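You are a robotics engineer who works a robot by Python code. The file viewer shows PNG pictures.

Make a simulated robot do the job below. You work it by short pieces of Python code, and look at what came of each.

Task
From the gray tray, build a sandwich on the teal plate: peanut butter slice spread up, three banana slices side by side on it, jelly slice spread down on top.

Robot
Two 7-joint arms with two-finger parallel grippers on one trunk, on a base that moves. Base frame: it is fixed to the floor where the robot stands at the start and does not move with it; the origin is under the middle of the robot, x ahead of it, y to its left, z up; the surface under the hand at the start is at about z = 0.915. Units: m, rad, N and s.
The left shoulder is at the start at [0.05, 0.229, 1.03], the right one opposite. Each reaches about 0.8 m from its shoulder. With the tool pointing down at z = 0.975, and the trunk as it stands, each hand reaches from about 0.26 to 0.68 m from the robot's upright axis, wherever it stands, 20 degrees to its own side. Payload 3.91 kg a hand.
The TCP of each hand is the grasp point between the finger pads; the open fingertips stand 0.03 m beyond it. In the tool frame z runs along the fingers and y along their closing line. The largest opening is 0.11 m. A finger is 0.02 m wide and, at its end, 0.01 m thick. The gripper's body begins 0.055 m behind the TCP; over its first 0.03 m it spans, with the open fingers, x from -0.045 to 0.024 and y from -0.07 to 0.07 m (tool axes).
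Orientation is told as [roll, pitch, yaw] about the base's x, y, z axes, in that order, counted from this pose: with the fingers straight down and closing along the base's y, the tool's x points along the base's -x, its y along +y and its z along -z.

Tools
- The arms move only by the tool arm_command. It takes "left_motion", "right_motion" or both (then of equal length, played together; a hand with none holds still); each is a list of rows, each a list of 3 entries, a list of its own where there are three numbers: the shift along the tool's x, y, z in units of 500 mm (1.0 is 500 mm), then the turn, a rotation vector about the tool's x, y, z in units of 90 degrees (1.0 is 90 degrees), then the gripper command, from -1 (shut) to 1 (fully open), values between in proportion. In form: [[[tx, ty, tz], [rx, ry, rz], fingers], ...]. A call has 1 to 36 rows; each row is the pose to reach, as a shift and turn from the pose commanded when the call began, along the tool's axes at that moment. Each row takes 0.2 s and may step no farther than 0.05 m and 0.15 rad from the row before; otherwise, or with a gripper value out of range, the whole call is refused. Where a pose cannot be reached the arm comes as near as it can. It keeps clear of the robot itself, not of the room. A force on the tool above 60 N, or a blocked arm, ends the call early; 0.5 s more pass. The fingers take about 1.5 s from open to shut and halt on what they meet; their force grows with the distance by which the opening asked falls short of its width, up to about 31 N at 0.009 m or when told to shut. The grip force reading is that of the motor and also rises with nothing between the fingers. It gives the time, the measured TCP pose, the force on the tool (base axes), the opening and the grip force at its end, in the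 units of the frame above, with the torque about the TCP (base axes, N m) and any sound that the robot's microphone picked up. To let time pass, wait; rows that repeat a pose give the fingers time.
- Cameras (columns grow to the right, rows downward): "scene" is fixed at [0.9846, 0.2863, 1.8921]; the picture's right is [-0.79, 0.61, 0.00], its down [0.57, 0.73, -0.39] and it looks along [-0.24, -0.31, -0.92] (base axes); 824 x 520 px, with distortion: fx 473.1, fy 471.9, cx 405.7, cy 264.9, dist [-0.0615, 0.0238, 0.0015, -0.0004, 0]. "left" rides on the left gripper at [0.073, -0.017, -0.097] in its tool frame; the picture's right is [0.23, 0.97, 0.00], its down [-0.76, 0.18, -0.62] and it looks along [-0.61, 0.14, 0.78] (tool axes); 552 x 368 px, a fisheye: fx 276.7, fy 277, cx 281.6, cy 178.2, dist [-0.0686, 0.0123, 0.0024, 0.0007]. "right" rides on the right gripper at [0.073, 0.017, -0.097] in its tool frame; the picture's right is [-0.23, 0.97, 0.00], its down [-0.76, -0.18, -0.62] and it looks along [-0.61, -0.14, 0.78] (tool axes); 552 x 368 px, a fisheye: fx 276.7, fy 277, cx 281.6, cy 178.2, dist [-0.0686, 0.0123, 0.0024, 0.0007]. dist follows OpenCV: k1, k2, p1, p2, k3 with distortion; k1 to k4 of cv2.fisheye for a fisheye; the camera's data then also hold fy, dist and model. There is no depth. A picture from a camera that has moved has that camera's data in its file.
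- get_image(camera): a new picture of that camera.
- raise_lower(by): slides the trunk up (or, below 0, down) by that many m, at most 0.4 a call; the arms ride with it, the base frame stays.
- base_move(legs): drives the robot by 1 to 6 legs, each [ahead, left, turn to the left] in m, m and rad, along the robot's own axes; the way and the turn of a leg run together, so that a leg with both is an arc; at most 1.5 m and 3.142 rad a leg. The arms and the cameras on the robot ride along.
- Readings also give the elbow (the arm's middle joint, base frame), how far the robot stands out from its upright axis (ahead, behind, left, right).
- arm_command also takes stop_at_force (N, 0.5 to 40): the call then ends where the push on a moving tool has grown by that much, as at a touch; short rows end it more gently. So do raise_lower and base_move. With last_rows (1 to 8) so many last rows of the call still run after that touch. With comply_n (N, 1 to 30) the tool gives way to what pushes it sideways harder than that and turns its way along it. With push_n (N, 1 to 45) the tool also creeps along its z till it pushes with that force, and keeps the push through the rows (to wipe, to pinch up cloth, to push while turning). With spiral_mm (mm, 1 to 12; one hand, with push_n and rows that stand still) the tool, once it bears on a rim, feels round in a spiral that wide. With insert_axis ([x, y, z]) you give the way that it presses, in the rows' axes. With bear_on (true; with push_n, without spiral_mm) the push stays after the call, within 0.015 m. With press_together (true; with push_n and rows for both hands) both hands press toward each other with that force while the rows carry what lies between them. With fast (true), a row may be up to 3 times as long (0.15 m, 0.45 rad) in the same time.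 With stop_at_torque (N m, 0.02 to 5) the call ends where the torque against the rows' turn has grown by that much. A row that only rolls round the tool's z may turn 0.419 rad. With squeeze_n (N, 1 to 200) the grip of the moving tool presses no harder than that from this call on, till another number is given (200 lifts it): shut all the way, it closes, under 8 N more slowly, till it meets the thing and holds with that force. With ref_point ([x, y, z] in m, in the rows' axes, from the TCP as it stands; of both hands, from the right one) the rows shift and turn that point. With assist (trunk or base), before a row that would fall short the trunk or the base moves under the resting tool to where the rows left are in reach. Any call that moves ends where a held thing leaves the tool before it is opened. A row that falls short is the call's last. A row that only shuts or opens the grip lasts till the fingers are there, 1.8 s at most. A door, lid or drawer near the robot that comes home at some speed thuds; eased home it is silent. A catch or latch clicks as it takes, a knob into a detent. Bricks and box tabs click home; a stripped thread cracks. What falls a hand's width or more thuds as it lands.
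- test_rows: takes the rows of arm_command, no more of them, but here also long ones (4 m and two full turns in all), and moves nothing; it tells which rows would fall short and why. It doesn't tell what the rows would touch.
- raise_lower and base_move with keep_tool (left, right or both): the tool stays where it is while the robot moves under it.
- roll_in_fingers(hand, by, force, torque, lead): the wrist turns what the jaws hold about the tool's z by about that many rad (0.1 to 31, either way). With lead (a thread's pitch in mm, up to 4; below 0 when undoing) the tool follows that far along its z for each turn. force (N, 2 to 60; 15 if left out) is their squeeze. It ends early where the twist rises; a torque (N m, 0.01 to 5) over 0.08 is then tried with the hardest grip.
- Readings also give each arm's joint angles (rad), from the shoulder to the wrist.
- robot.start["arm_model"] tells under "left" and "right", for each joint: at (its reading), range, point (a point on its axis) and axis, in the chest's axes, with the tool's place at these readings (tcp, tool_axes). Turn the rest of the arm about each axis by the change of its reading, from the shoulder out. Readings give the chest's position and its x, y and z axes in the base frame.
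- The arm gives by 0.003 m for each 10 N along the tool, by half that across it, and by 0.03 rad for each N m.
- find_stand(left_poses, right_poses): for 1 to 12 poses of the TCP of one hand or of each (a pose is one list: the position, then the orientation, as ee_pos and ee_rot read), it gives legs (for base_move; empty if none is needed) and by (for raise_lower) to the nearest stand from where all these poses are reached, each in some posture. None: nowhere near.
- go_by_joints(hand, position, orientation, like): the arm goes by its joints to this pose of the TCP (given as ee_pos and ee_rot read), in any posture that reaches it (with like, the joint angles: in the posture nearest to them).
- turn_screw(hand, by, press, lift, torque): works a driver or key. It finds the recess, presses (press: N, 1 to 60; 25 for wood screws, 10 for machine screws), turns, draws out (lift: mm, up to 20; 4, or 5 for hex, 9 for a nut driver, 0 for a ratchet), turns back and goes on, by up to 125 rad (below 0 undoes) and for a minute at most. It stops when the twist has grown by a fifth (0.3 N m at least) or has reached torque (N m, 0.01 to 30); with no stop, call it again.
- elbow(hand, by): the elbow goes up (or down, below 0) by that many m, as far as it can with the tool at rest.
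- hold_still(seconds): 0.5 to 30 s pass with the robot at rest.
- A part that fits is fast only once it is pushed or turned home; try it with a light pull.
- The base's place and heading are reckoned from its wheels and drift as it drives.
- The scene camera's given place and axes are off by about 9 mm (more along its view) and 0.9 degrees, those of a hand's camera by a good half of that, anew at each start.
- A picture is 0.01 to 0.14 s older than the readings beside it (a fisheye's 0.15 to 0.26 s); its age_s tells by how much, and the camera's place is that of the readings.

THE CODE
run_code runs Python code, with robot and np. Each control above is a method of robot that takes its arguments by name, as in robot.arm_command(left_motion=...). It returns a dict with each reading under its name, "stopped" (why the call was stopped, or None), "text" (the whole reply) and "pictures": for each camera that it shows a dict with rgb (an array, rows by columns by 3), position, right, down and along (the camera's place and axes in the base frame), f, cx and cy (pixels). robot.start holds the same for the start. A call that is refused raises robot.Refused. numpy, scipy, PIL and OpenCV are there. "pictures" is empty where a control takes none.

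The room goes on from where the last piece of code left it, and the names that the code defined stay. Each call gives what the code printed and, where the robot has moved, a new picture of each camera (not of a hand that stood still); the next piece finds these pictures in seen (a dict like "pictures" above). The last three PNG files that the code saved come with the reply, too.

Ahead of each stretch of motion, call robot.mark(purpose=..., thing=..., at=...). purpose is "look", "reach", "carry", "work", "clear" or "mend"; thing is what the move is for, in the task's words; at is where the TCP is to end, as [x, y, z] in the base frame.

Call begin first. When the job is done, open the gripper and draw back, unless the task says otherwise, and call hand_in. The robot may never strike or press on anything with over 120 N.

Request:
begin()

```text
The code runs in /workdir/runs/start0.
clock: 0.0
left_ee_pos: [0.5174, 0.2948, 1.1615]
left_ee_rot: [-0.001, -0.001, 0.001]
left_contact_force: [0.7, -0.4, -0.5]
left_ft_torque: [0.0, 0.03, 0.05]
left_width: 0.1098
left_finger_force: 0.0
left_joint angles: [2.321, 0.52, -1.934, 0.871, -1.093, 2.011, -2.801]
left_elbow: [0.2573, 0.3663, 1.2176]
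right_ee_pos: [0.396, -0.1272, 1.2156]
right_ee_rot: [0.003, 0.002, -0.002]
right_contact_force: [-0.9, -0.7, 0.4]
right_ft_torque: [0.02, 0.01, 0.01]
right_width: 0.1101
right_finger_force: 0.0
right_joint angles: [2.515, 0.394, -1.777, 1.229, -0.78, 2.011, -2.217]
right_elbow: [0.2238, -0.3288, 1.2677]
trunk travel left (down, up): [-0.25, 0.253]
robot x, y, heading: [0.0002, -0.0016, 0.001]
stands out: [0.562, 0.295, 0.433, 0.399]
chest position: [0.0009, 0.0009, 1.0299]
chest axes: [[1.0, 0.0, 0.0], [0.0, 1.0, 0.0], [0.0, 0.0, 1.0]]
at 0 s; pictures: scene, right, left
```

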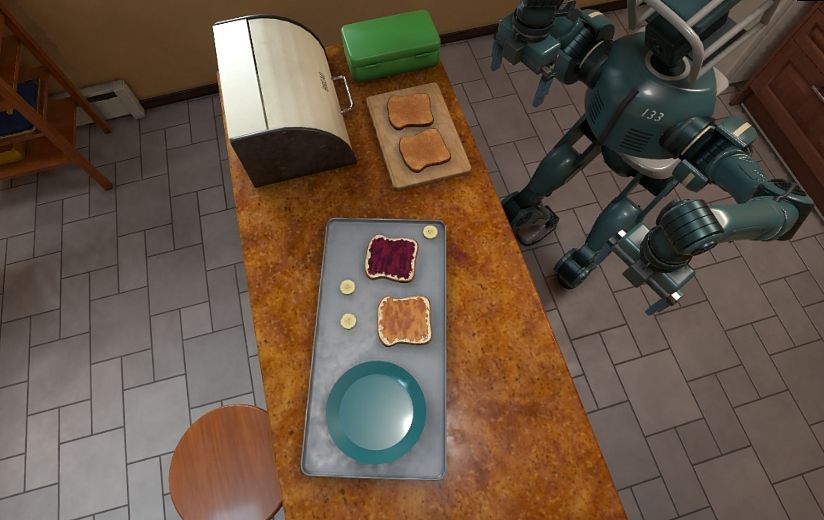

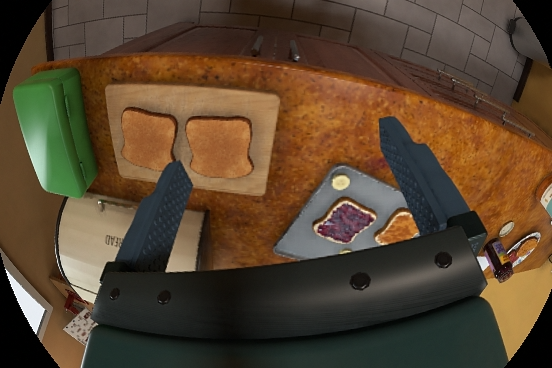

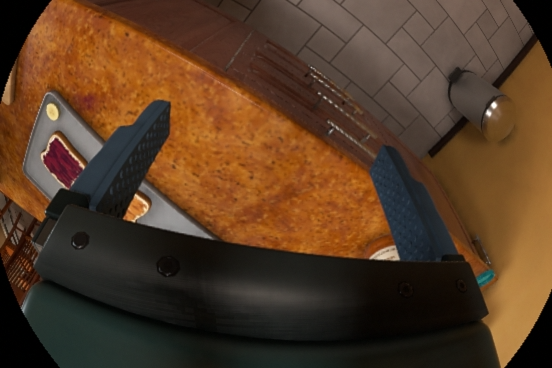

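```python
import cv2, json
from PIL import Image
print(robot.start.keys())
for k,v in robot.start['pictures'].items():
    print(k,{a:(b if a!='rgb' else b.shape) for a,b in v.items()})
print(robot.start['arm_model'])
S0=robot.start['pictures']
im=Image.fromarray(S0['scene']['rgb'])
im.crop((290,200,470,360)).resize((1080,960),Image.LANCZOS).save('a.png')
im.crop((290,340,470,500)).resize((1080,960),Image.LANCZOS).save('b.png')
Image.fromarray(S0['right']['rgb']).crop((260,140,440,280)).resize((1080,840),Image.LANCZOS).save('c.png')
```

```text
dict_keys(['stopped', 'text', 'clock', 'left_ee_pos', 'left_ee_rot', 'left_contact_force', 'left_ft_torque', 'left_width', 'left_finger_force', 'left_joint angles', 'left_elbow', 'right_ee_pos', 'right_ee_rot', 'right_contact_force', 'right_ft_torque', 'right_width', 'right_finger_force', 'right_joint angles', 'right_elbow', 'trunk travel left (down, up)', 'robot x, y, heading', 'stands out', 'chest position', 'chest axes', 'pictures', 'arm_model'])
scene {'position': array([0.9846, 0.2863, 1.8921]), 'right': array([-0.7898,  0.6134,  0.    ]), 'down': array([ 0.5653,  0.7279, -0.3881]), 'along': array([-0.2381, -0.3066, -0.9216]), 'f': 473.1, 'cx': 405.7, 'cy': 264.9, 'fy': 471.9, 'dist': array([-0.0615,  0.0238,  0.0015, -0.0004,  0.    ]), 'model': 'radial', 'age_s': 0.099, 'rgb': (520, 824, 3)}
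right {'position': array([ 0.324 , -0.1095,  1.3123]), 'right': array([2.304e-01, 9.732e-01, 3.000e-04]), 'down': array([ 0.7622, -0.1806,  0.6217]), 'along': array([ 0.605 , -0.1429, -0.7833]), 'f': 276.7, 'cx': 281.6, 'cy': 178.2, 'fy': 277.0, 'dist': array([-0.0686,  0.0123,  0.0024,  0.0007]), 'model': 'fisheye', 'age_s': 0.167, 'rgb': (368, 552, 3)}
left {'position': array([0.4439, 0.277 , 1.257 ]), 'right': array([-2.284e-01,  9.736e-01,  4.000e-04]), 'down': array([0.7617, 0.1784, 0.6228]), 'along': array([ 0.6063,  0.1425, -0.7824]), 'f': 276.7, 'cx': 281.6, 'cy': 178.2, 'fy': 277.0, 'dist': array([-0.0686,  0.0123,  0.0024,  0.0007]), 'model': 'fisheye', 'age_s': 0.178, 'rgb': (368, 552, 3)}
{'left': {'at': [2.32146, 0.51941, -1.93348, 0.87057, -1.0931, 2.00992, -2.80125], 'range': [[-1.15192, 2.96706], [-0.40143, 2.56563], [-2.56563, 2.56563], [0.03491, 2.51327], [-2.86234, 2.86234], [-2.00713, 2.00713], [-3.00197, 3.00197]], 'point': [[0.05, 0.1646, 0.0], [0.05, 0.229, 0.0], [0.109, 0.2752, 0.0551], [0.2584, 0.3666, 0.1847], [0.3426, 0.3558, 0.2338], [0.5167, 0.2945, 0.3206], [0.5167, 0.2945, 0.2656]], 'axis': [[0.0, -1.0, 0.0], [-0.6821, 0.0, 0.7313], [-0.6348, -0.4964, -0.5921], [0.5089, 0.308, -0.8038], [-0.8536, 0.3007, -0.4253], [0.3323, 0.9432, -0.0002], [-0.0001, 0.0002, 1.0]], 'slides': [False, False, False, False, False, False, False], 'tcp': [0.5167, 0.2944, 0.1306], 'tool_axes': [[-1.0, -0.0015, -0.0001], [-0.0015, 1.0, -0.0002], [0.0001, -0.0002, -1.0]]}, 'right': {'at': [2.51519, 0.39514, -1.77692, 1.22801, -0.78103, 2.00992, -2.21639], 'range': [[-1.15192, 2.96706], [-0.40143, 2.56563], [-2.56563, 2.56563], [0.03491, 2.51327], [-2.86234, 2.86234], [-2.00713, 2.00713], [-3.00197, 3.00197]], 'point': [[0.05, -0.1646, 0.0], [0.05, -0.229, 0.0], [0.1003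, -0.2648, 0.0695], [0.2255, -0.3302, 0.2355], [0.2855, -0.2743, 0.2892], [0.3969, -0.1271, 0.376], [0.3969, -0.127, 0.321]], 'axis': [[0.0, -1.0, 0.0], [0.8101, 0.0, -0.5863], [0.5411, -0.3849, 0.7477], [-0.7468, 0.1889, 0.6377], [0.5461, 0.7215, 0.4257], [-0.7977, 0.6031, 0.001], [-0.0004, 0.001, -1.0]], 'slides': [False, False, False, False, False, False, False], 'tcp': [0.3968, -0.1269, 0.186], 'tool_axes': [[-1.0, 0.0017, 0.0004], [0.0017, 1.0, 0.001], [-0.0004, 0.001, -1.0]]}}
at 0 s; pictures: a.png, b.png, c.png
```

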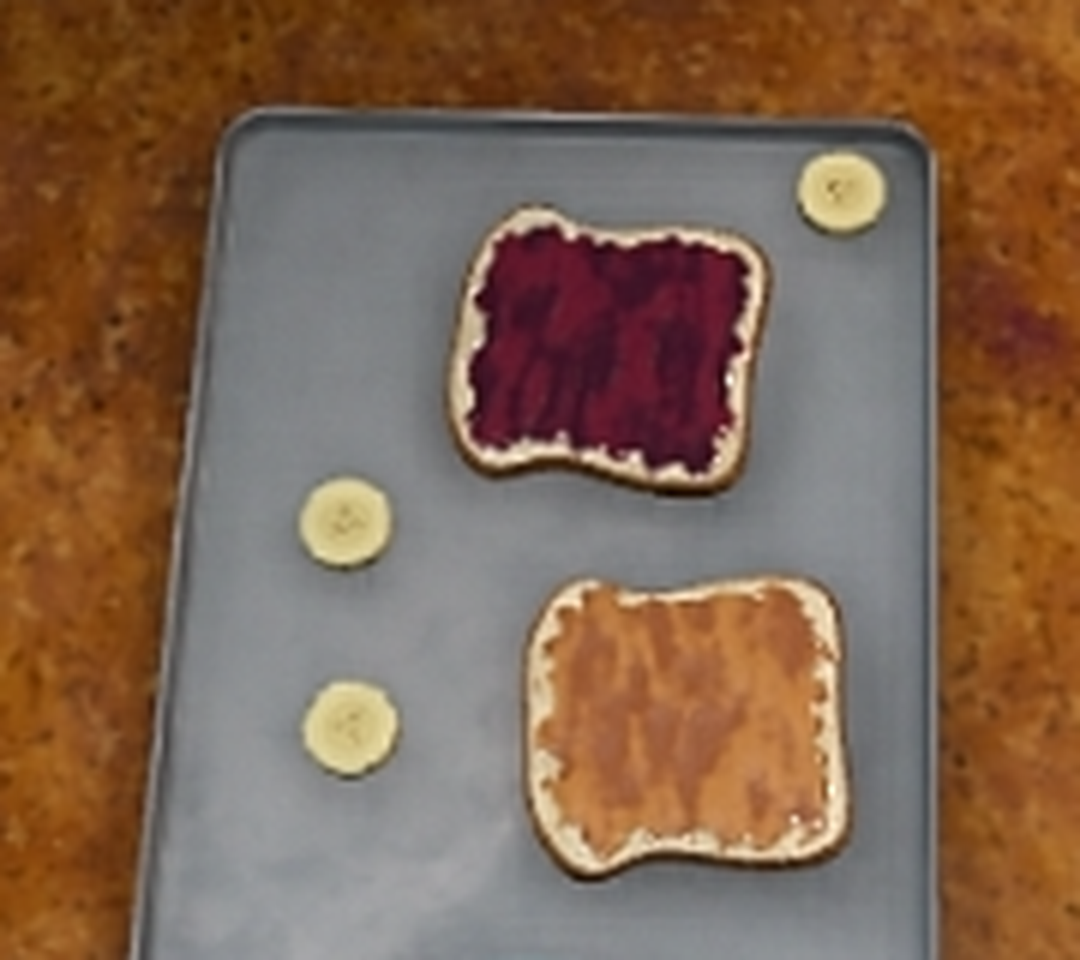

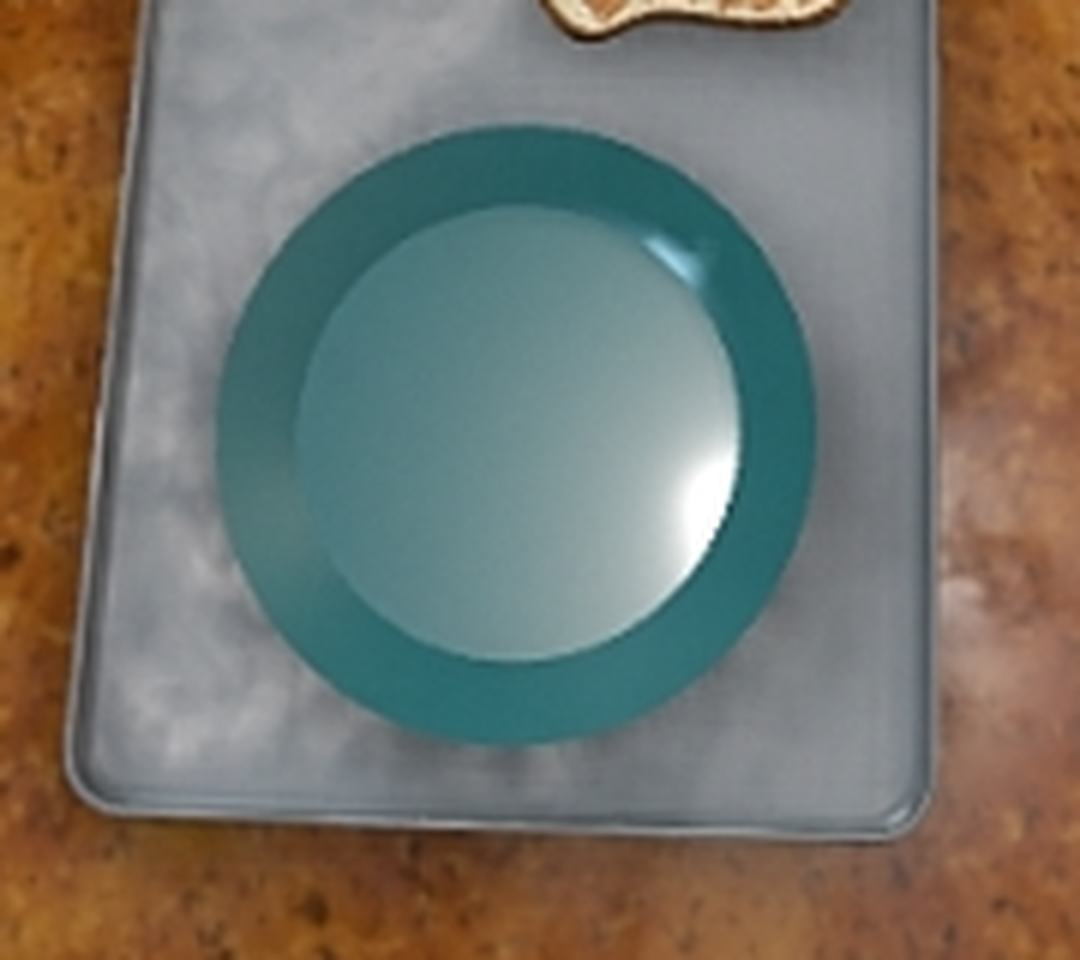

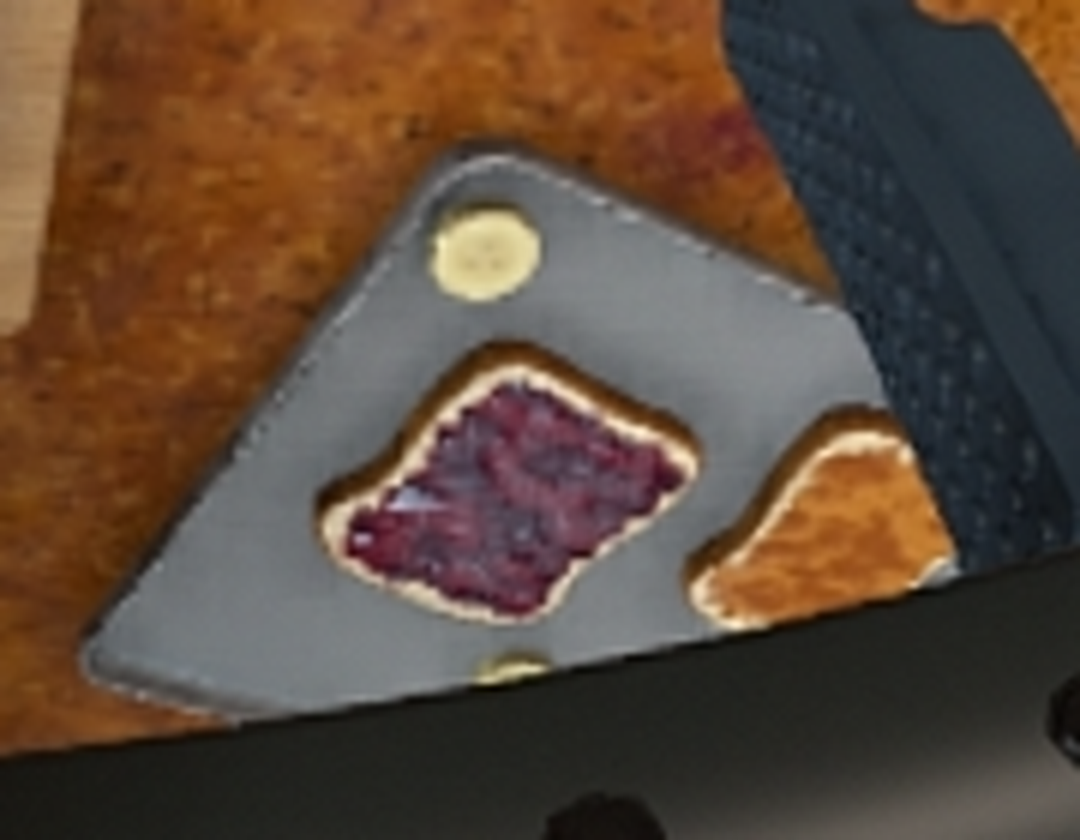

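```python
from scipy.spatial.transform import Rotation as Rot
def ray(p,uv):
    uv=np.array(uv,float).reshape(-1,1,2)
    K=np.array([[p['f'],0,p['cx']],[0,p['fy'],p['cy']],[0,0,1]])
    if p['model']=='fisheye':
        n=cv2.fisheye.undistortPoints(uv,K,np.array(p['dist'],float)).reshape(-1,2)
    else:
        n=cv2.undistortPoints(uv,K,np.array(p['dist'],float)).reshape(-1,2)
    d=n[:,:1]*p['right']+n[:,1:]*p['down']+p['along']
    return d/np.linalg.norm(d,axis=1,keepdims=True)
def onz(p,uv,z):
    d=ray(p,uv); t=(z-p['position'][2])/d[:,2]
    return p['position']+d*t[:,None]
def proj(p,P):
    P=np.array(P,float).reshape(-1,3)-p['position']
    c=np.stack([P@p['right'],P@p['down'],P@p['along']],1)
    K=np.array([[p['f'],0,p['cx']],[0,p['fy'],p['cy']],[0,0,1]])
    if p['model']=='fisheye':
        r=np.hypot(c[:,0],c[:,1])+1e-12; th=np.arctan2(r,c[:,2]); k=p['dist']
        td=th*(1+k[0]*th**2+k[1]*th**4+k[2]*th**6+k[3]*th**8)
        return np.stack([p['cx']+p['f']*td*c[:,0]/r,p['cy']+p['fy']*td*c[:,1]/r],1)
    return cv2.projectPoints(c,np.zeros(3),np.zeros(3),K,np.array(p['dist'],float))[0].reshape(-1,2)
def tri(obs):
    A=np.zeros((3,3));b=np.zeros(3)
    for p,uv in obs:
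        d=ray(p,uv)[0];M=np.eye(3)-np.outer(d,d);A+=M;b+=M@p['position']
    X=np.linalg.solve(A,b)
    return X,[np.round(proj(p,X)[0]-uv,1) for p,uv in obs]
def ortho(p,c,z,half=0.1,res=0.00025,ang=0,grid=0.02,name=None):
    # top view: picture up = direction ang (0: +x), picture left = +y
    n=int(2*half/res)
    u=np.array([np.cos(ang),np.sin(ang),0]);v=np.array([-np.sin(ang),np.cos(ang),0])
    ii,jj=np.meshgrid(np.arange(n),np.arange(n),indexing='ij')
    P=np.array([c[0],c[1],z])+(half-ii*res)[...,None]*u+(half-jj*res)[...,None]*v
    uv=proj(p,P.reshape(-1,3)).reshape(n,n,2).astype(np.float32)
    o=cv2.remap(np.ascontiguousarray(p['rgb']),uv[...,0],uv[...,1],cv2.INTER_CUBIC)
    if grid:
        o2=o.copy()
        for k in np.arange(-int(half/grid),int(half/grid)+1):
            q=int(round((half-k*grid)/res))
            col=(255,0,0) if k==0 else (255,255,255)
            cv2.line(o2,(q,0),(q,n),col,1);cv2.line(o2,(0,q),(n,q),col,1)
        o=cv2.addWeighted(o,0.65,o2,0.35,0)
    if name: Image.fromarray(o).save(name)
    return o
np.set_printoptions(precision=4,suppress=True)
sc=S0['scene'];rc=S0['right'];lc=S0['left']
A=lambda x,y:(290+(x+.5)/6-.5,200+(y+.5)/6-.5)
B=lambda x,y:(290+(x+.5)/6-.5,340+(y+.5)/6-.5)
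C=lambda x,y:(260+(x+.5)/6-.5,140+(y+.5)/6-.5)
print(tri([(sc,A(842,190)),(rc,C(486,255))]))
print(tri([(sc,A(842,190)),(rc,C(486,255)),(lc,(52.5,112))]))
for n,uv,z in [('b1',A(842,190),.927),('b2',A(346,520),.927),('b3',A(351,727),.927),('J',A(608,350),.932),('P',A(688,720),.932),('plate',B(517,433),.925)]:
    print(n,onz(sc,uv,z))
print('tray',onz(sc,[A(225,110),A(935,120),B(935,840),B(62,812)],.925))
print('counter edge',onz(sc,[(445,70),(500,205),(560,355),(625,515),(228,160),(283,515)],.915))
ortho(sc,(0.68,0.1),.93,half=.4,res=.0008,grid=.05,name='a.png')
ortho(sc,onz(sc,A(608,350),.932)[0],.932,half=.1,name='b.png')
ortho(sc,onz(sc,A(688,720),.932)[0],.932,half=.1,name='c.png');
```

```text
(array([ 0.6449, -0.071 ,  0.9348]), [array([-2.6, -1.8]), array([ 3.3, -2.2])])
(array([ 0.6426, -0.0724,  0.9371]), [array([-2.1, -3.2]), array([ 2.7, -2.2]), array([1.6, 1.2])])
b1 [[ 0.6403 -0.0669  0.927 ]]
b2 [[ 0.8666 -0.0729  0.927 ]]
b3 [[ 0.91   -0.0081  0.927 ]]
J [[ 0.7521 -0.0665  0.932 ]]
P [[0.8156 0.0637 0.932 ]]
plate [[0.9742 0.1768 0.925 ]]
tray [[ 0.806  -0.2411  0.925 ]
 [ 0.5921 -0.0692  0.925 ]
 [ 0.9447  0.3567  0.925 ]
 [ 1.1568  0.1825  0.925 ]]
counter edge [[ 0.2885 -0.4336  0.915 ]
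 [ 0.46   -0.0237  0.915 ]
 [ 0.6029  0.3207  0.915 ]
 [ 0.7197  0.6141  0.915 ]
 [ 0.9081 -0.5377  0.915 ]
 [ 1.222   0.2204  0.915 ]]
at 0 s; pictures: a.png, b.png, c.png
```

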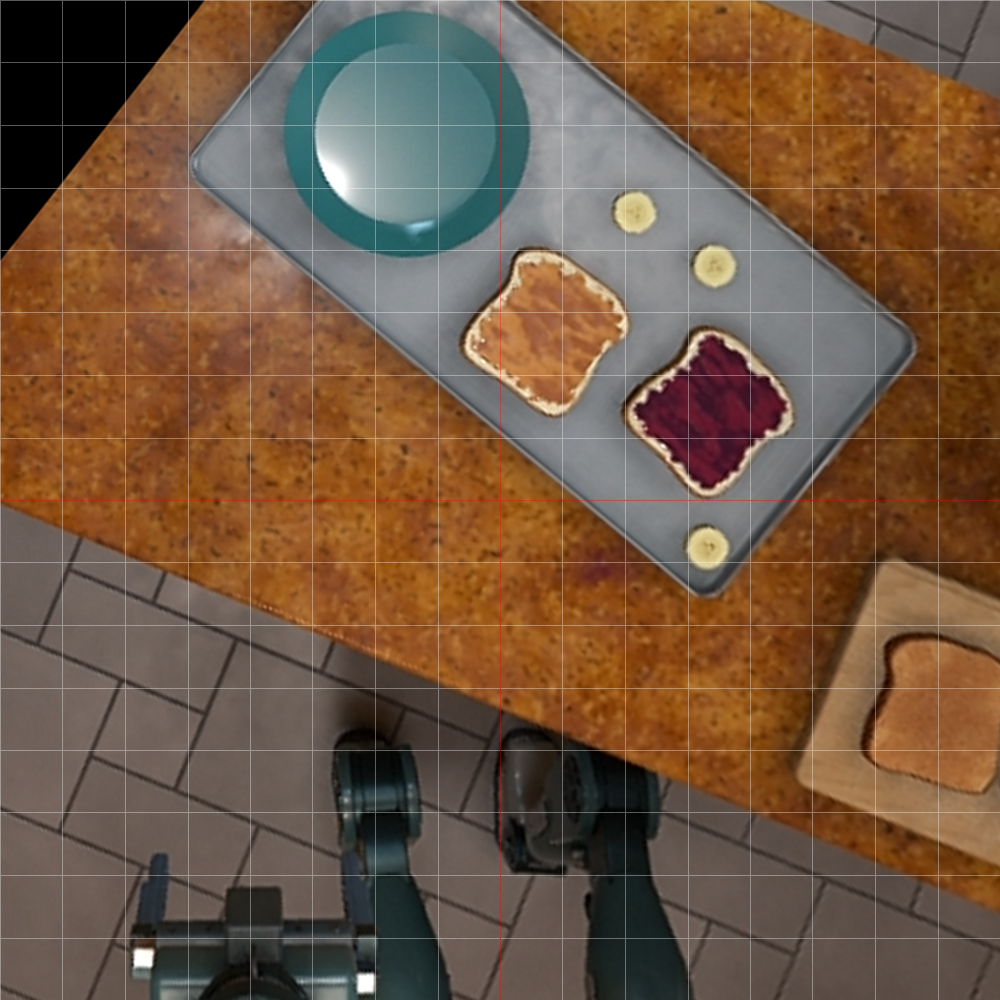

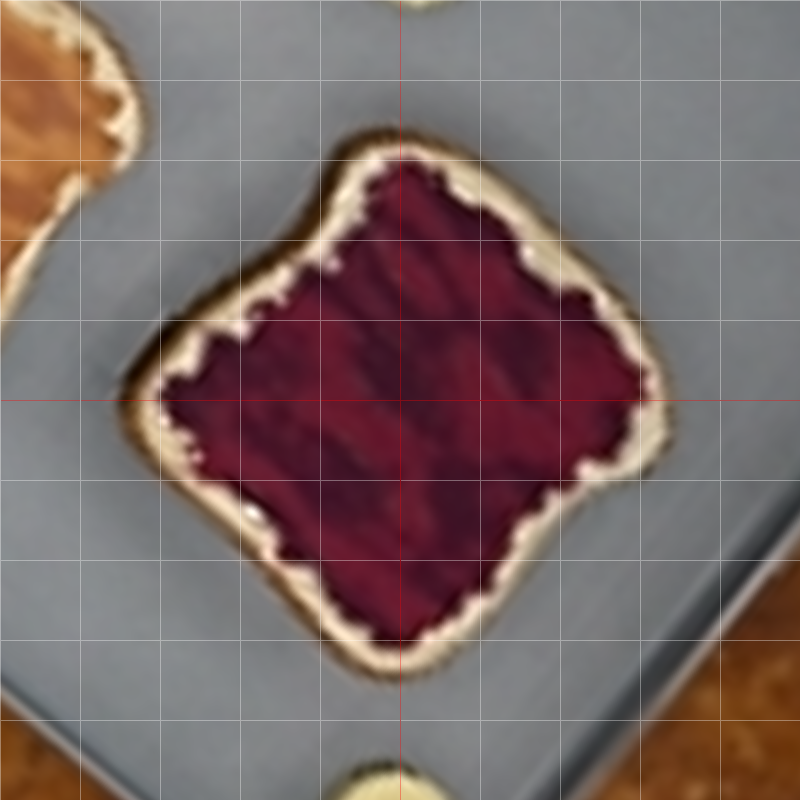

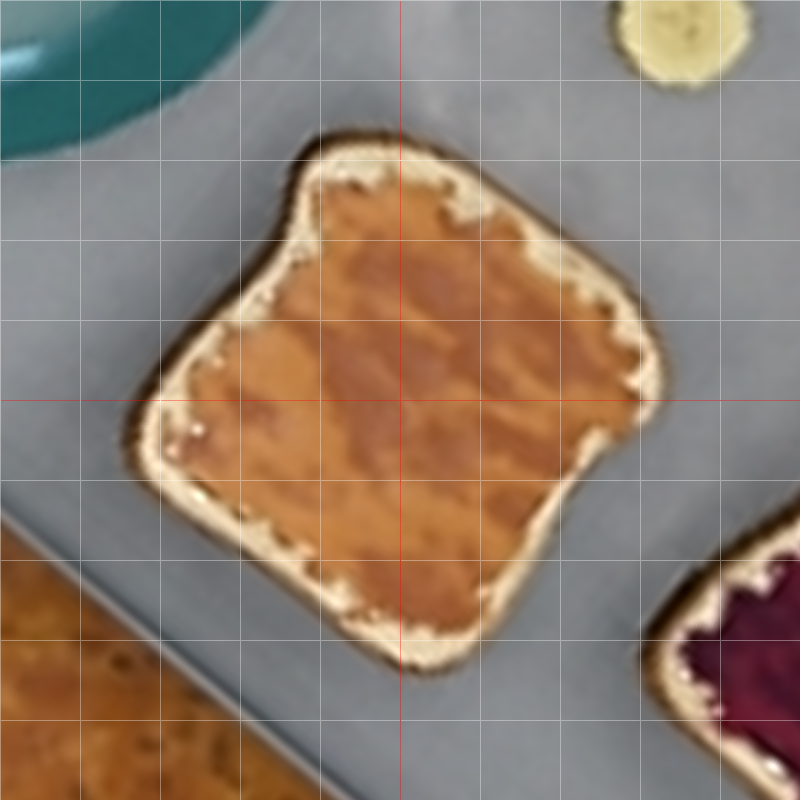

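```python
im.crop((470,0,824,340)).resize((1062,1020),Image.LANCZOS).save('a.png')
ortho(sc,(0.1,0.0),.05,half=.6,res=.0012,grid=.1,name='b.png')
Image.fromarray(np.vstack([rc['rgb'],lc['rgb']])).resize((1104,1472),Image.LANCZOS).save('c.png')
yaw=np.radians(-36)
r=robot.find_stand(left_poses=[[0.8156,0.0637,0.95,0,0,yaw],[0.9742,0.1768,0.96,0,0,yaw],[0.9742,0.1768,1.03,0,0,yaw]],right_poses=[[0.752,-0.0665,0.95,0,0,yaw],[0.64,-0.067,0.95,0,0,yaw]])
print(r)
```

```text
{'stopped': None, 'text': 'legs: None\nby: None', 'legs': None, 'by': None, 'pictures': {}}
at 0 s; pictures: scene, a.png, b.png, c.png
```

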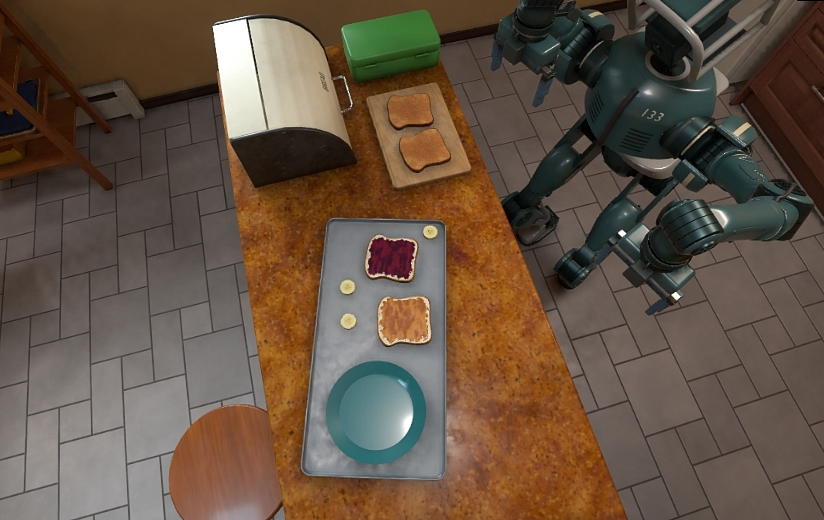

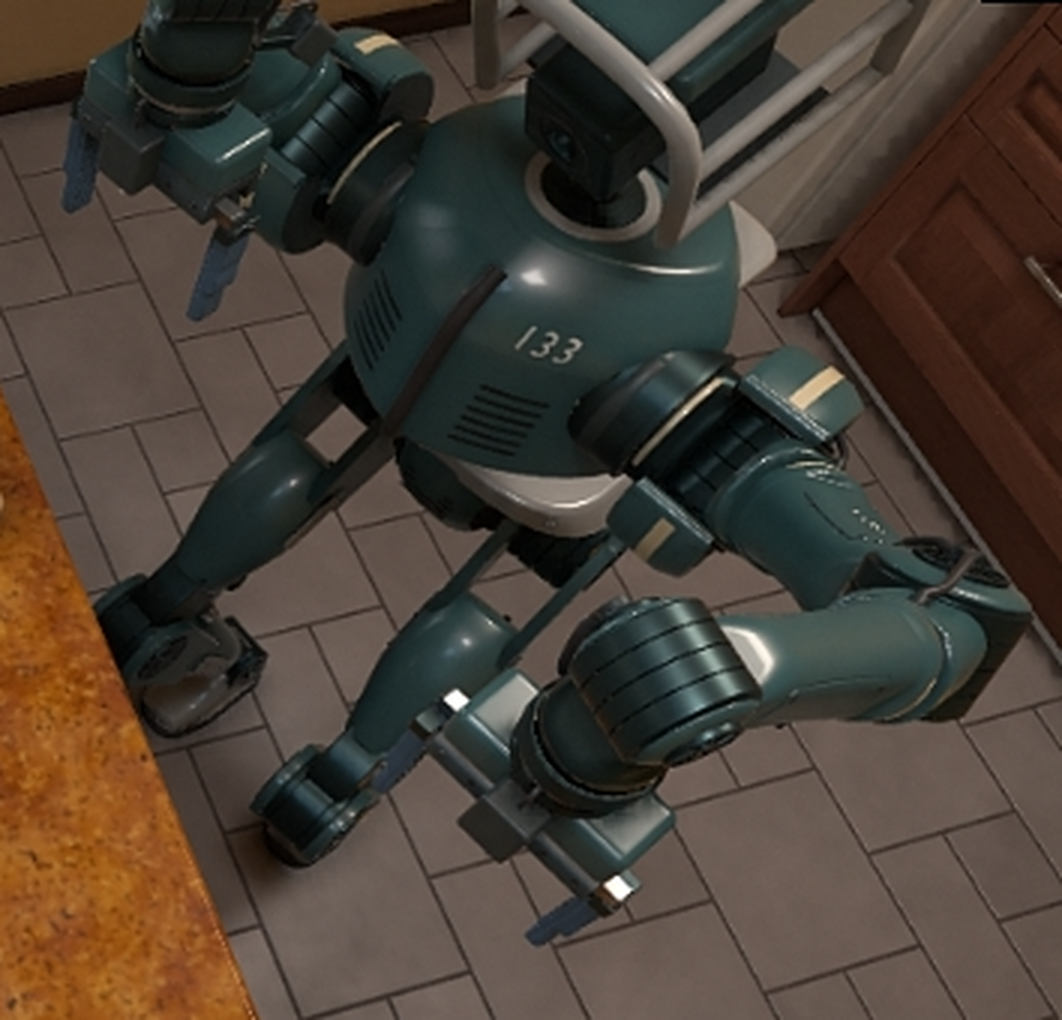

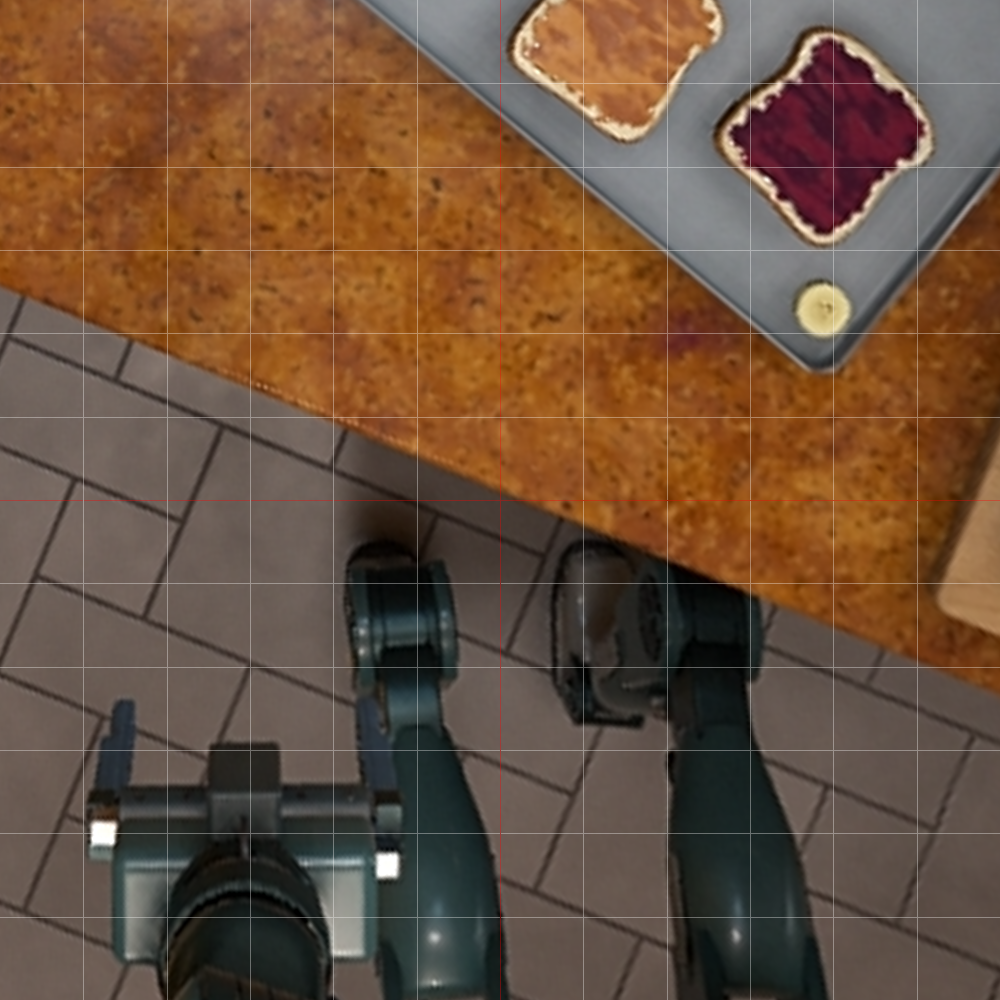

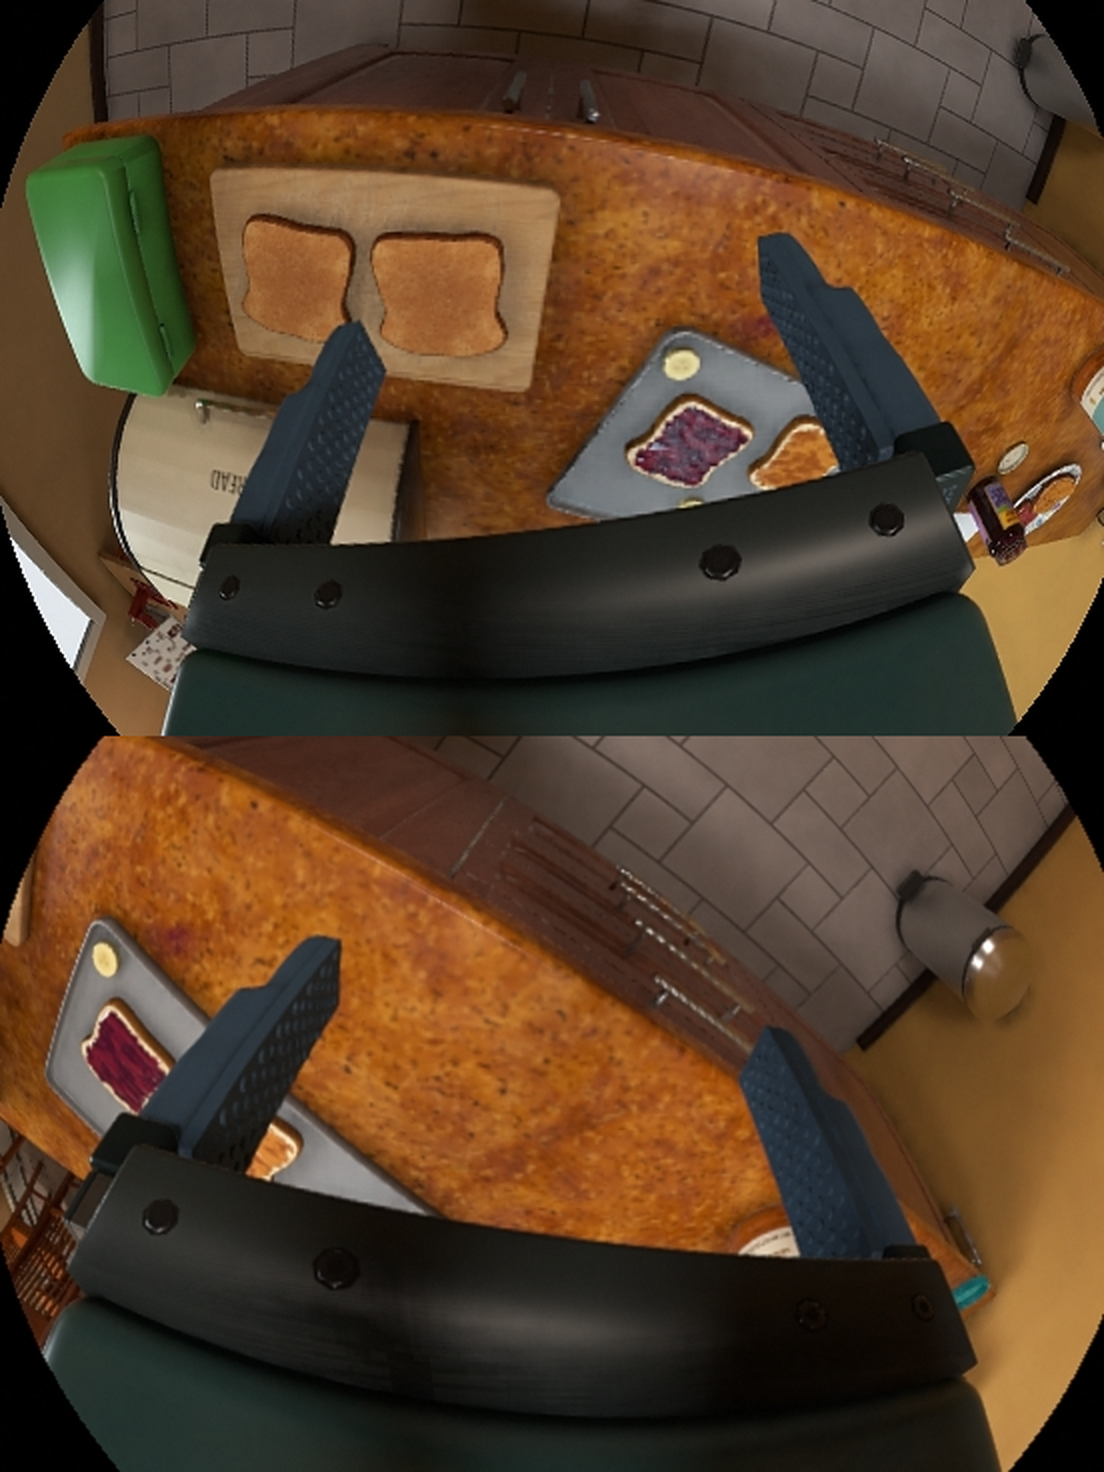

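```python
yaw=np.radians(-36)
for L,R in [([[0.8156,0.0637,0.95,0,0,yaw],[0.9742,0.1768,0.96,0,0,yaw],[0.9742,0.1768,1.03,0,0,yaw]],None),
            ([[0.9742,0.1768,0.96,0,0,yaw]],None),
            (None,[[0.752,-0.0665,0.95,0,0,yaw],[0.64,-0.067,0.95,0,0,yaw]]),
            ([[0.9742,0.1768,0.96,0,0,yaw]],[[0.752,-0.0665,0.95,0,0,yaw]])]:
    kw={}
    if L: kw['left_poses']=L
    if R: kw['right_poses']=R
    print(robot.find_stand(**kw)['text'])
print('jar',onz(lc,[(385,252)],1.03), onz(rc,[(548,198)],1.0), tri([(lc,(383,252)),(rc,(548,195))]))
print('jelly jar',onz(rc,[(497,258)],.96))
print('edge by hand cams',onz(rc,[(100,56),(280,62),(400,84),(500,128)],.915),onz(lc,[(100,16),(230,78),(330,145)],.915))
print('chest front', [onz(sc,[(600,135)],z) for z in (0.9,0.95,1.0)])
print('handles',[onz(rc,[(257,52),(297,58)],z) for z in (0.7,0.8)])
```

```text
legs: [[0.3, 0.3, 0.0], [0.0, 0.0, -1.047]]
by: 0.1
legs: [[0.3, 0.3, 0.0], [0.0, 0.0, -1.047]]
by: 0.1
legs: [[0.225, 0.15, 0.0]]
by: 0.0
legs: None
by: None
jar [[0.7217 0.5011 1.03  ]] [[0.7972 0.517  1.    ]] (array([0.8191, 0.5671, 0.9638]), [array([-1.7,  4.9]), array([-0.1, -3.5])])
jelly jar [[1.1055 0.464  0.96  ]]
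edge by hand cams [[ 0.3032 -0.4204  0.915 ]
 [ 0.4207 -0.1346  0.915 ]
 [ 0.4875  0.0466  0.915 ]
 [ 0.6055  0.3013  0.915 ]] [[0.4852 0.0263 0.915 ]
 [0.5629 0.2364 0.915 ]
 [0.6322 0.3942 0.915 ]]
chest front [array([[ 0.0989, -0.0242,  0.9   ]]), array([[ 0.1436, -0.0086,  0.95  ]]), array([[0.1882, 0.0071, 1.    ]])]
handles [array([[ 0.4368, -0.1921,  0.7   ],
       [ 0.4719, -0.109 ,  0.7   ]]), array([[ 0.4184, -0.1786,  0.8   ],
       [ 0.4478, -0.1091,  0.8   ]])]
at 0 s; pictures: scene
```

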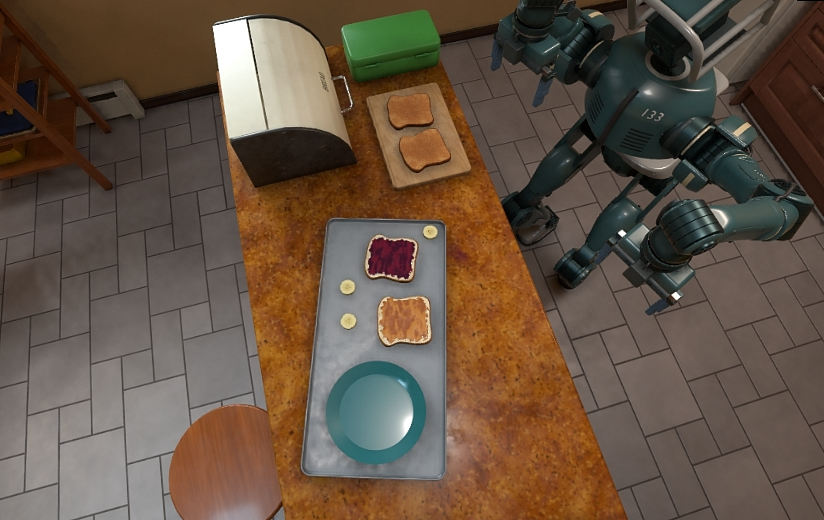

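```python
def ony(p,uv,y):
    d=ray(p,uv); t=(y-p['position'][1])/d[:,1]
    return p['position']+d*t[:,None]
E=lambda x,y:(470+x/3,y/3)
print(ony(sc,[E(500,270),E(450,335),E(415,385),E(385,430),E(365,445)],0))
print(ony(sc,[E(270,860),E(255,810)],0.2))
from scipy.optimize import least_squares
AM=robot.start['arm_model']
def fk(h,q,full=False):
    m=AM[h];R=np.eye(3);t=np.zeros(3);pts=[]
    for i in range(7):
        a=np.array(m['axis'][i]);a=a/np.linalg.norm(a);p=np.array(m['point'][i])
        pts.append(R@p+t)
        Ri=Rot.from_rotvec(a*(q[i]-m['at'][i])).as_matrix()
        t=R@(p-Ri@p)+t;R=R@Ri
    P=R@np.array(m['tcp'])+t;Rt=R@np.array(m['tool_axes']).T
    return (P,Rt,pts) if full else (P,Rt)
R0=np.diag([-1.,1,-1])
def RR(rpy): return Rot.from_euler('xyz',rpy).as_matrix()@R0
def rpy(R): return Rot.from_matrix(R@R0.T).as_euler('xyz')
def ik(h,P,R,q0=None,w=0.002):
    m=AM[h];lo,hi=np.array(m['range']).T
    q0=np.clip(np.array(m['at'] if q0 is None else q0),lo+1e-3,hi-1e-3)
    def f(q):
        p,r=fk(h,q)
        return np.r_[p-P,0.2*Rot.from_matrix(r@R.T).as_rotvec(),w*(q-q0)]
    s=least_squares(f,q0,bounds=(lo,hi))
    e=f(s.x)
    return s.x,np.linalg.norm(e[:3]),np.linalg.norm(e[3:6])/0.2
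def tochest(P,R,st):
    x,y,hd,z=st;Rz=Rot.from_euler('z',hd).as_matrix()
    return Rz.T@(np.array(P)-[x,y,z]),Rz.T@R
nn=np.array([.925,-.381]);tt=np.array([.381,.925])
pts={'P':(0.8156,0.0637),'pl':(0.9742,0.1768),'b1':(0.6403,-0.0669),'b2':(0.8666,-0.0729),'b3':(0.91,-0.0081),'J':(0.752,-0.0665)}
for n_,t_,hd in [(.2,.36,-22.4),(.2,.40,-30),(.21,.45,-36),(.19,.42,-36)]:
    xy=n_*nn+t_*tt;st=(xy[0],xy[1],np.radians(hd),1.18)
    print('stand',st)
    for h in('left','right'):
        s=''
        for k,v in pts.items():
            P,R=tochest([v[0],v[1],.96],RR([0,0,np.radians(-36)]),st)
            wr=P+[0,0,.19]-np.array([.05,.229 if h=='left' else -.229,0])
            s+=f' {k}:({P[0]:.2f},{P[1]:.2f}) d={np.linalg.norm(wr):.3f}'
        print(h,s)
p=np.array(AM['left']['point']);print(np.linalg.norm(p[3]-p[1]),np.linalg.norm(p[5]-p[3]),np.linalg.norm(p[5]-p[1]))
q=np.array(AM['left']['at']);
for e in (0.035,.2,.4,.6):
    q[3]=e;pp=fk('left',q,True)[2];print(e,np.linalg.norm(pp[5]-pp[1]))
```

```text
[[0.1078 0.     1.0906]
 [0.1296 0.     1.0341]
 [0.1404 0.     0.9818]
 [0.1474 0.     0.9285]
 [0.1717 0.     0.9274]]
[[0.4158 0.2    0.7582]
 [0.5839 0.2    1.1238]]
stand (np.float64(0.32216), np.float64(0.25680000000000003), np.float64(-0.3909537524467298), 1.18)
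left  P:(0.53,0.01) d=0.528 pl:(0.63,0.17) d=0.587 b1:(0.42,-0.18) d=0.549 b2:(0.63,-0.10) d=0.665 b3:(0.64,-0.02) d=0.646 J:(0.52,-0.14) d=0.596
right  P:(0.53,0.01) d=0.537 pl:(0.63,0.17) d=0.710 b1:(0.42,-0.18) d=0.372 b2:(0.63,-0.10) d=0.595 b3:(0.64,-0.02) d=0.631 J:(0.52,-0.14) d=0.481
stand (np.float64(0.33740000000000003), np.float64(0.29380000000000006), np.float64(-0.5235987755982988), 1.18)
left  P:(0.53,0.04) d=0.516 pl:(0.61,0.22) d=0.561 b1:(0.44,-0.16) d=0.554 b2:(0.64,-0.05) d=0.656 b3:(0.65,0.02) d=0.631 J:(0.54,-0.10) d=0.593
right  P:(0.53,0.04) d=0.550 pl:(0.61,0.22) d=0.717 b1:(0.44,-0.16) d=0.400 b2:(0.64,-0.05) d=0.618 b3:(0.65,0.02) d=0.649 J:(0.54,-0.10) d=0.506
stand (np.float64(0.3657), np.float64(0.33624), np.float64(-0.6283185307179586), 1.18)
left  P:(0.52,0.04) d=0.510 pl:(0.59,0.23) d=0.537 b1:(0.46,-0.16) d=0.569 b2:(0.65,-0.04) d=0.653 b3:(0.64,0.04) d=0.622 J:(0.55,-0.10) d=0.598
right  P:(0.52,0.04) d=0.548 pl:(0.59,0.23) d=0.705 b1:(0.46,-0.16) d=0.415 b2:(0.65,-0.04) d=0.627 b3:(0.64,0.04) d=0.652 J:(0.55,-0.10) d=0.517
stand (np.float64(0.33577), np.float64(0.31611), np.float64(-0.6283185307179586), 1.18)
left  P:(0.54,0.08) d=0.510 pl:(0.60,0.26) d=0.550 b1:(0.47,-0.13) d=0.555 b2:(0.66,-0.00) d=0.651 b3:(0.66,0.08) d=0.625 J:(0.56,-0.06) d=0.591
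right  P:(0.54,0.08) d=0.576 pl:(0.60,0.26) d=0.737 b1:(0.47,-0.13) d=0.434 b2:(0.66,-0.00) d=0.650 b3:(0.66,0.08) d=0.678 J:(0.56,-0.06) d=0.538
0.31060973906173645 0.3006428279537033 0.5699855261320238
0.035 0.6105435172673
0.2 0.6108926551081144
0.4 0.6057480344302703
0.6 0.5945526526215528
at 0 s; pictures: none, as the robot has not moved
```

```python
th=np.radians(-36);d=0.205*nn+0.29*tt
V=np.array([[np.sin(th)/th,-(1-np.cos(th))/th],[(1-np.cos(th))/th,np.sin(th)/th]])
leg=np.linalg.solve(V,d);print(d,leg)
robot.mark(purpose='reach',thing='peanut butter slice',at=[0.89,0.12,1.32])
r=robot.raise_lower(by=0.16);print(r['stopped'])
r=robot.base_move(legs=[[float(leg[0]),float(leg[1]),float(th)]]);print(r['text'])
last=r
```

```text
[0.3001 0.1901] [0.2304 0.2781]
None
clock: 11.3
left_ee_pos: [0.8508, 0.1598, 1.3205]
left_ee_rot: [0.0, 0.001, -0.543]
left_contact_force: [-0.1, -0.1, 0.4]
left_ft_torque: [-0.04, 0.02, 0.01]
left_width: 0.1098
left_finger_force: 0.1
left_joint angles: [2.323, 0.513, -1.932, 0.857, -1.094, 2.016, -2.808]
left_elbow: [0.6658, 0.3543, 1.3726]
right_ee_pos: [0.5294, -0.1386, 1.3757]
right_ee_rot: [-0.001, 0.0, -0.547]
right_contact_force: [-0.2, 0.1, 0.5]
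right_ft_torque: [-0.01, 0.03, 0.02]
right_width: 0.1101
right_finger_force: 0.1
right_joint angles: [2.515, 0.389, -1.773, 1.215, -0.782, 2.019, -2.22]
right_elbow: [0.2782, -0.2238, 1.4222]
trunk travel left (down, up): [-0.407, 0.096]
robot x, y, heading: [0.2541, 0.1755, -0.548]
stands out: [0.562, 0.295, 0.431, 0.397]
chest position: [0.2568, 0.1757, 1.1859]
chest axes: [[0.8557, -0.5174, 0.0], [0.5174, 0.8557, -0.0002], [0.0001, 0.0002, 1.0]]
stops so far: 1
stopped in leg 1: the robot was blocked (base on something outside, ahead, 0.15 m up); the commanded pose is now the measured one
at 11 s; pictures: scene, right, left
```

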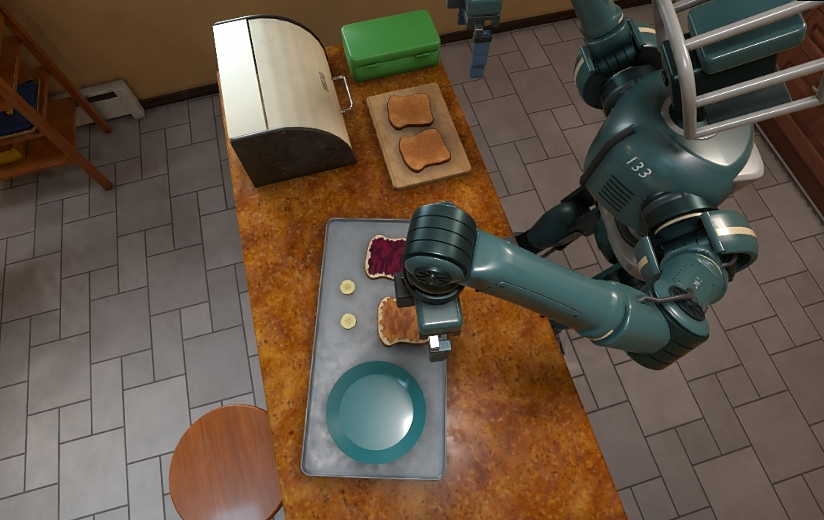

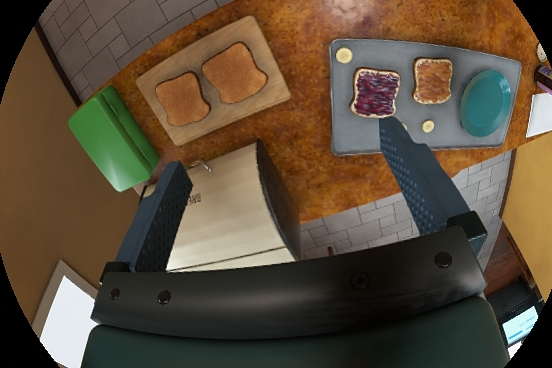

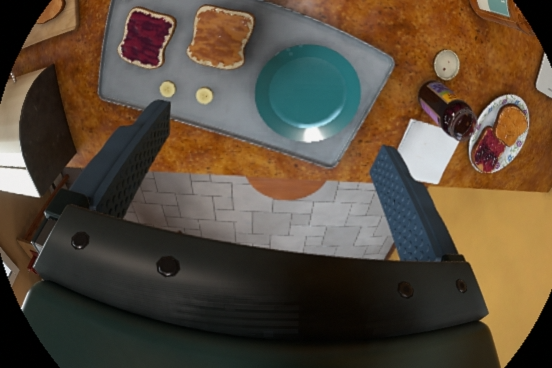

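```python
S1=dict(seen)
l1=S1['left'];r1=S1['right']
Image.fromarray(l1['rgb']).crop((90,0,400,180)).resize((1550,900),Image.LANCZOS).save('a.png')
Image.fromarray(r1['rgb']).crop((320,25,530,165)).resize((1470,980),Image.LANCZOS).save('b.png')
o1=ortho(l1,(0.82,0.03),.93,half=.3,res=.0008,grid=.05)
o2=ortho(r1,(0.82,0.03),.93,half=.3,res=.0008,grid=.05)
Image.fromarray(np.hstack([o1,o2])).save('c.png')
```

```text
at 11 s; pictures: a.png, b.png, c.png
```

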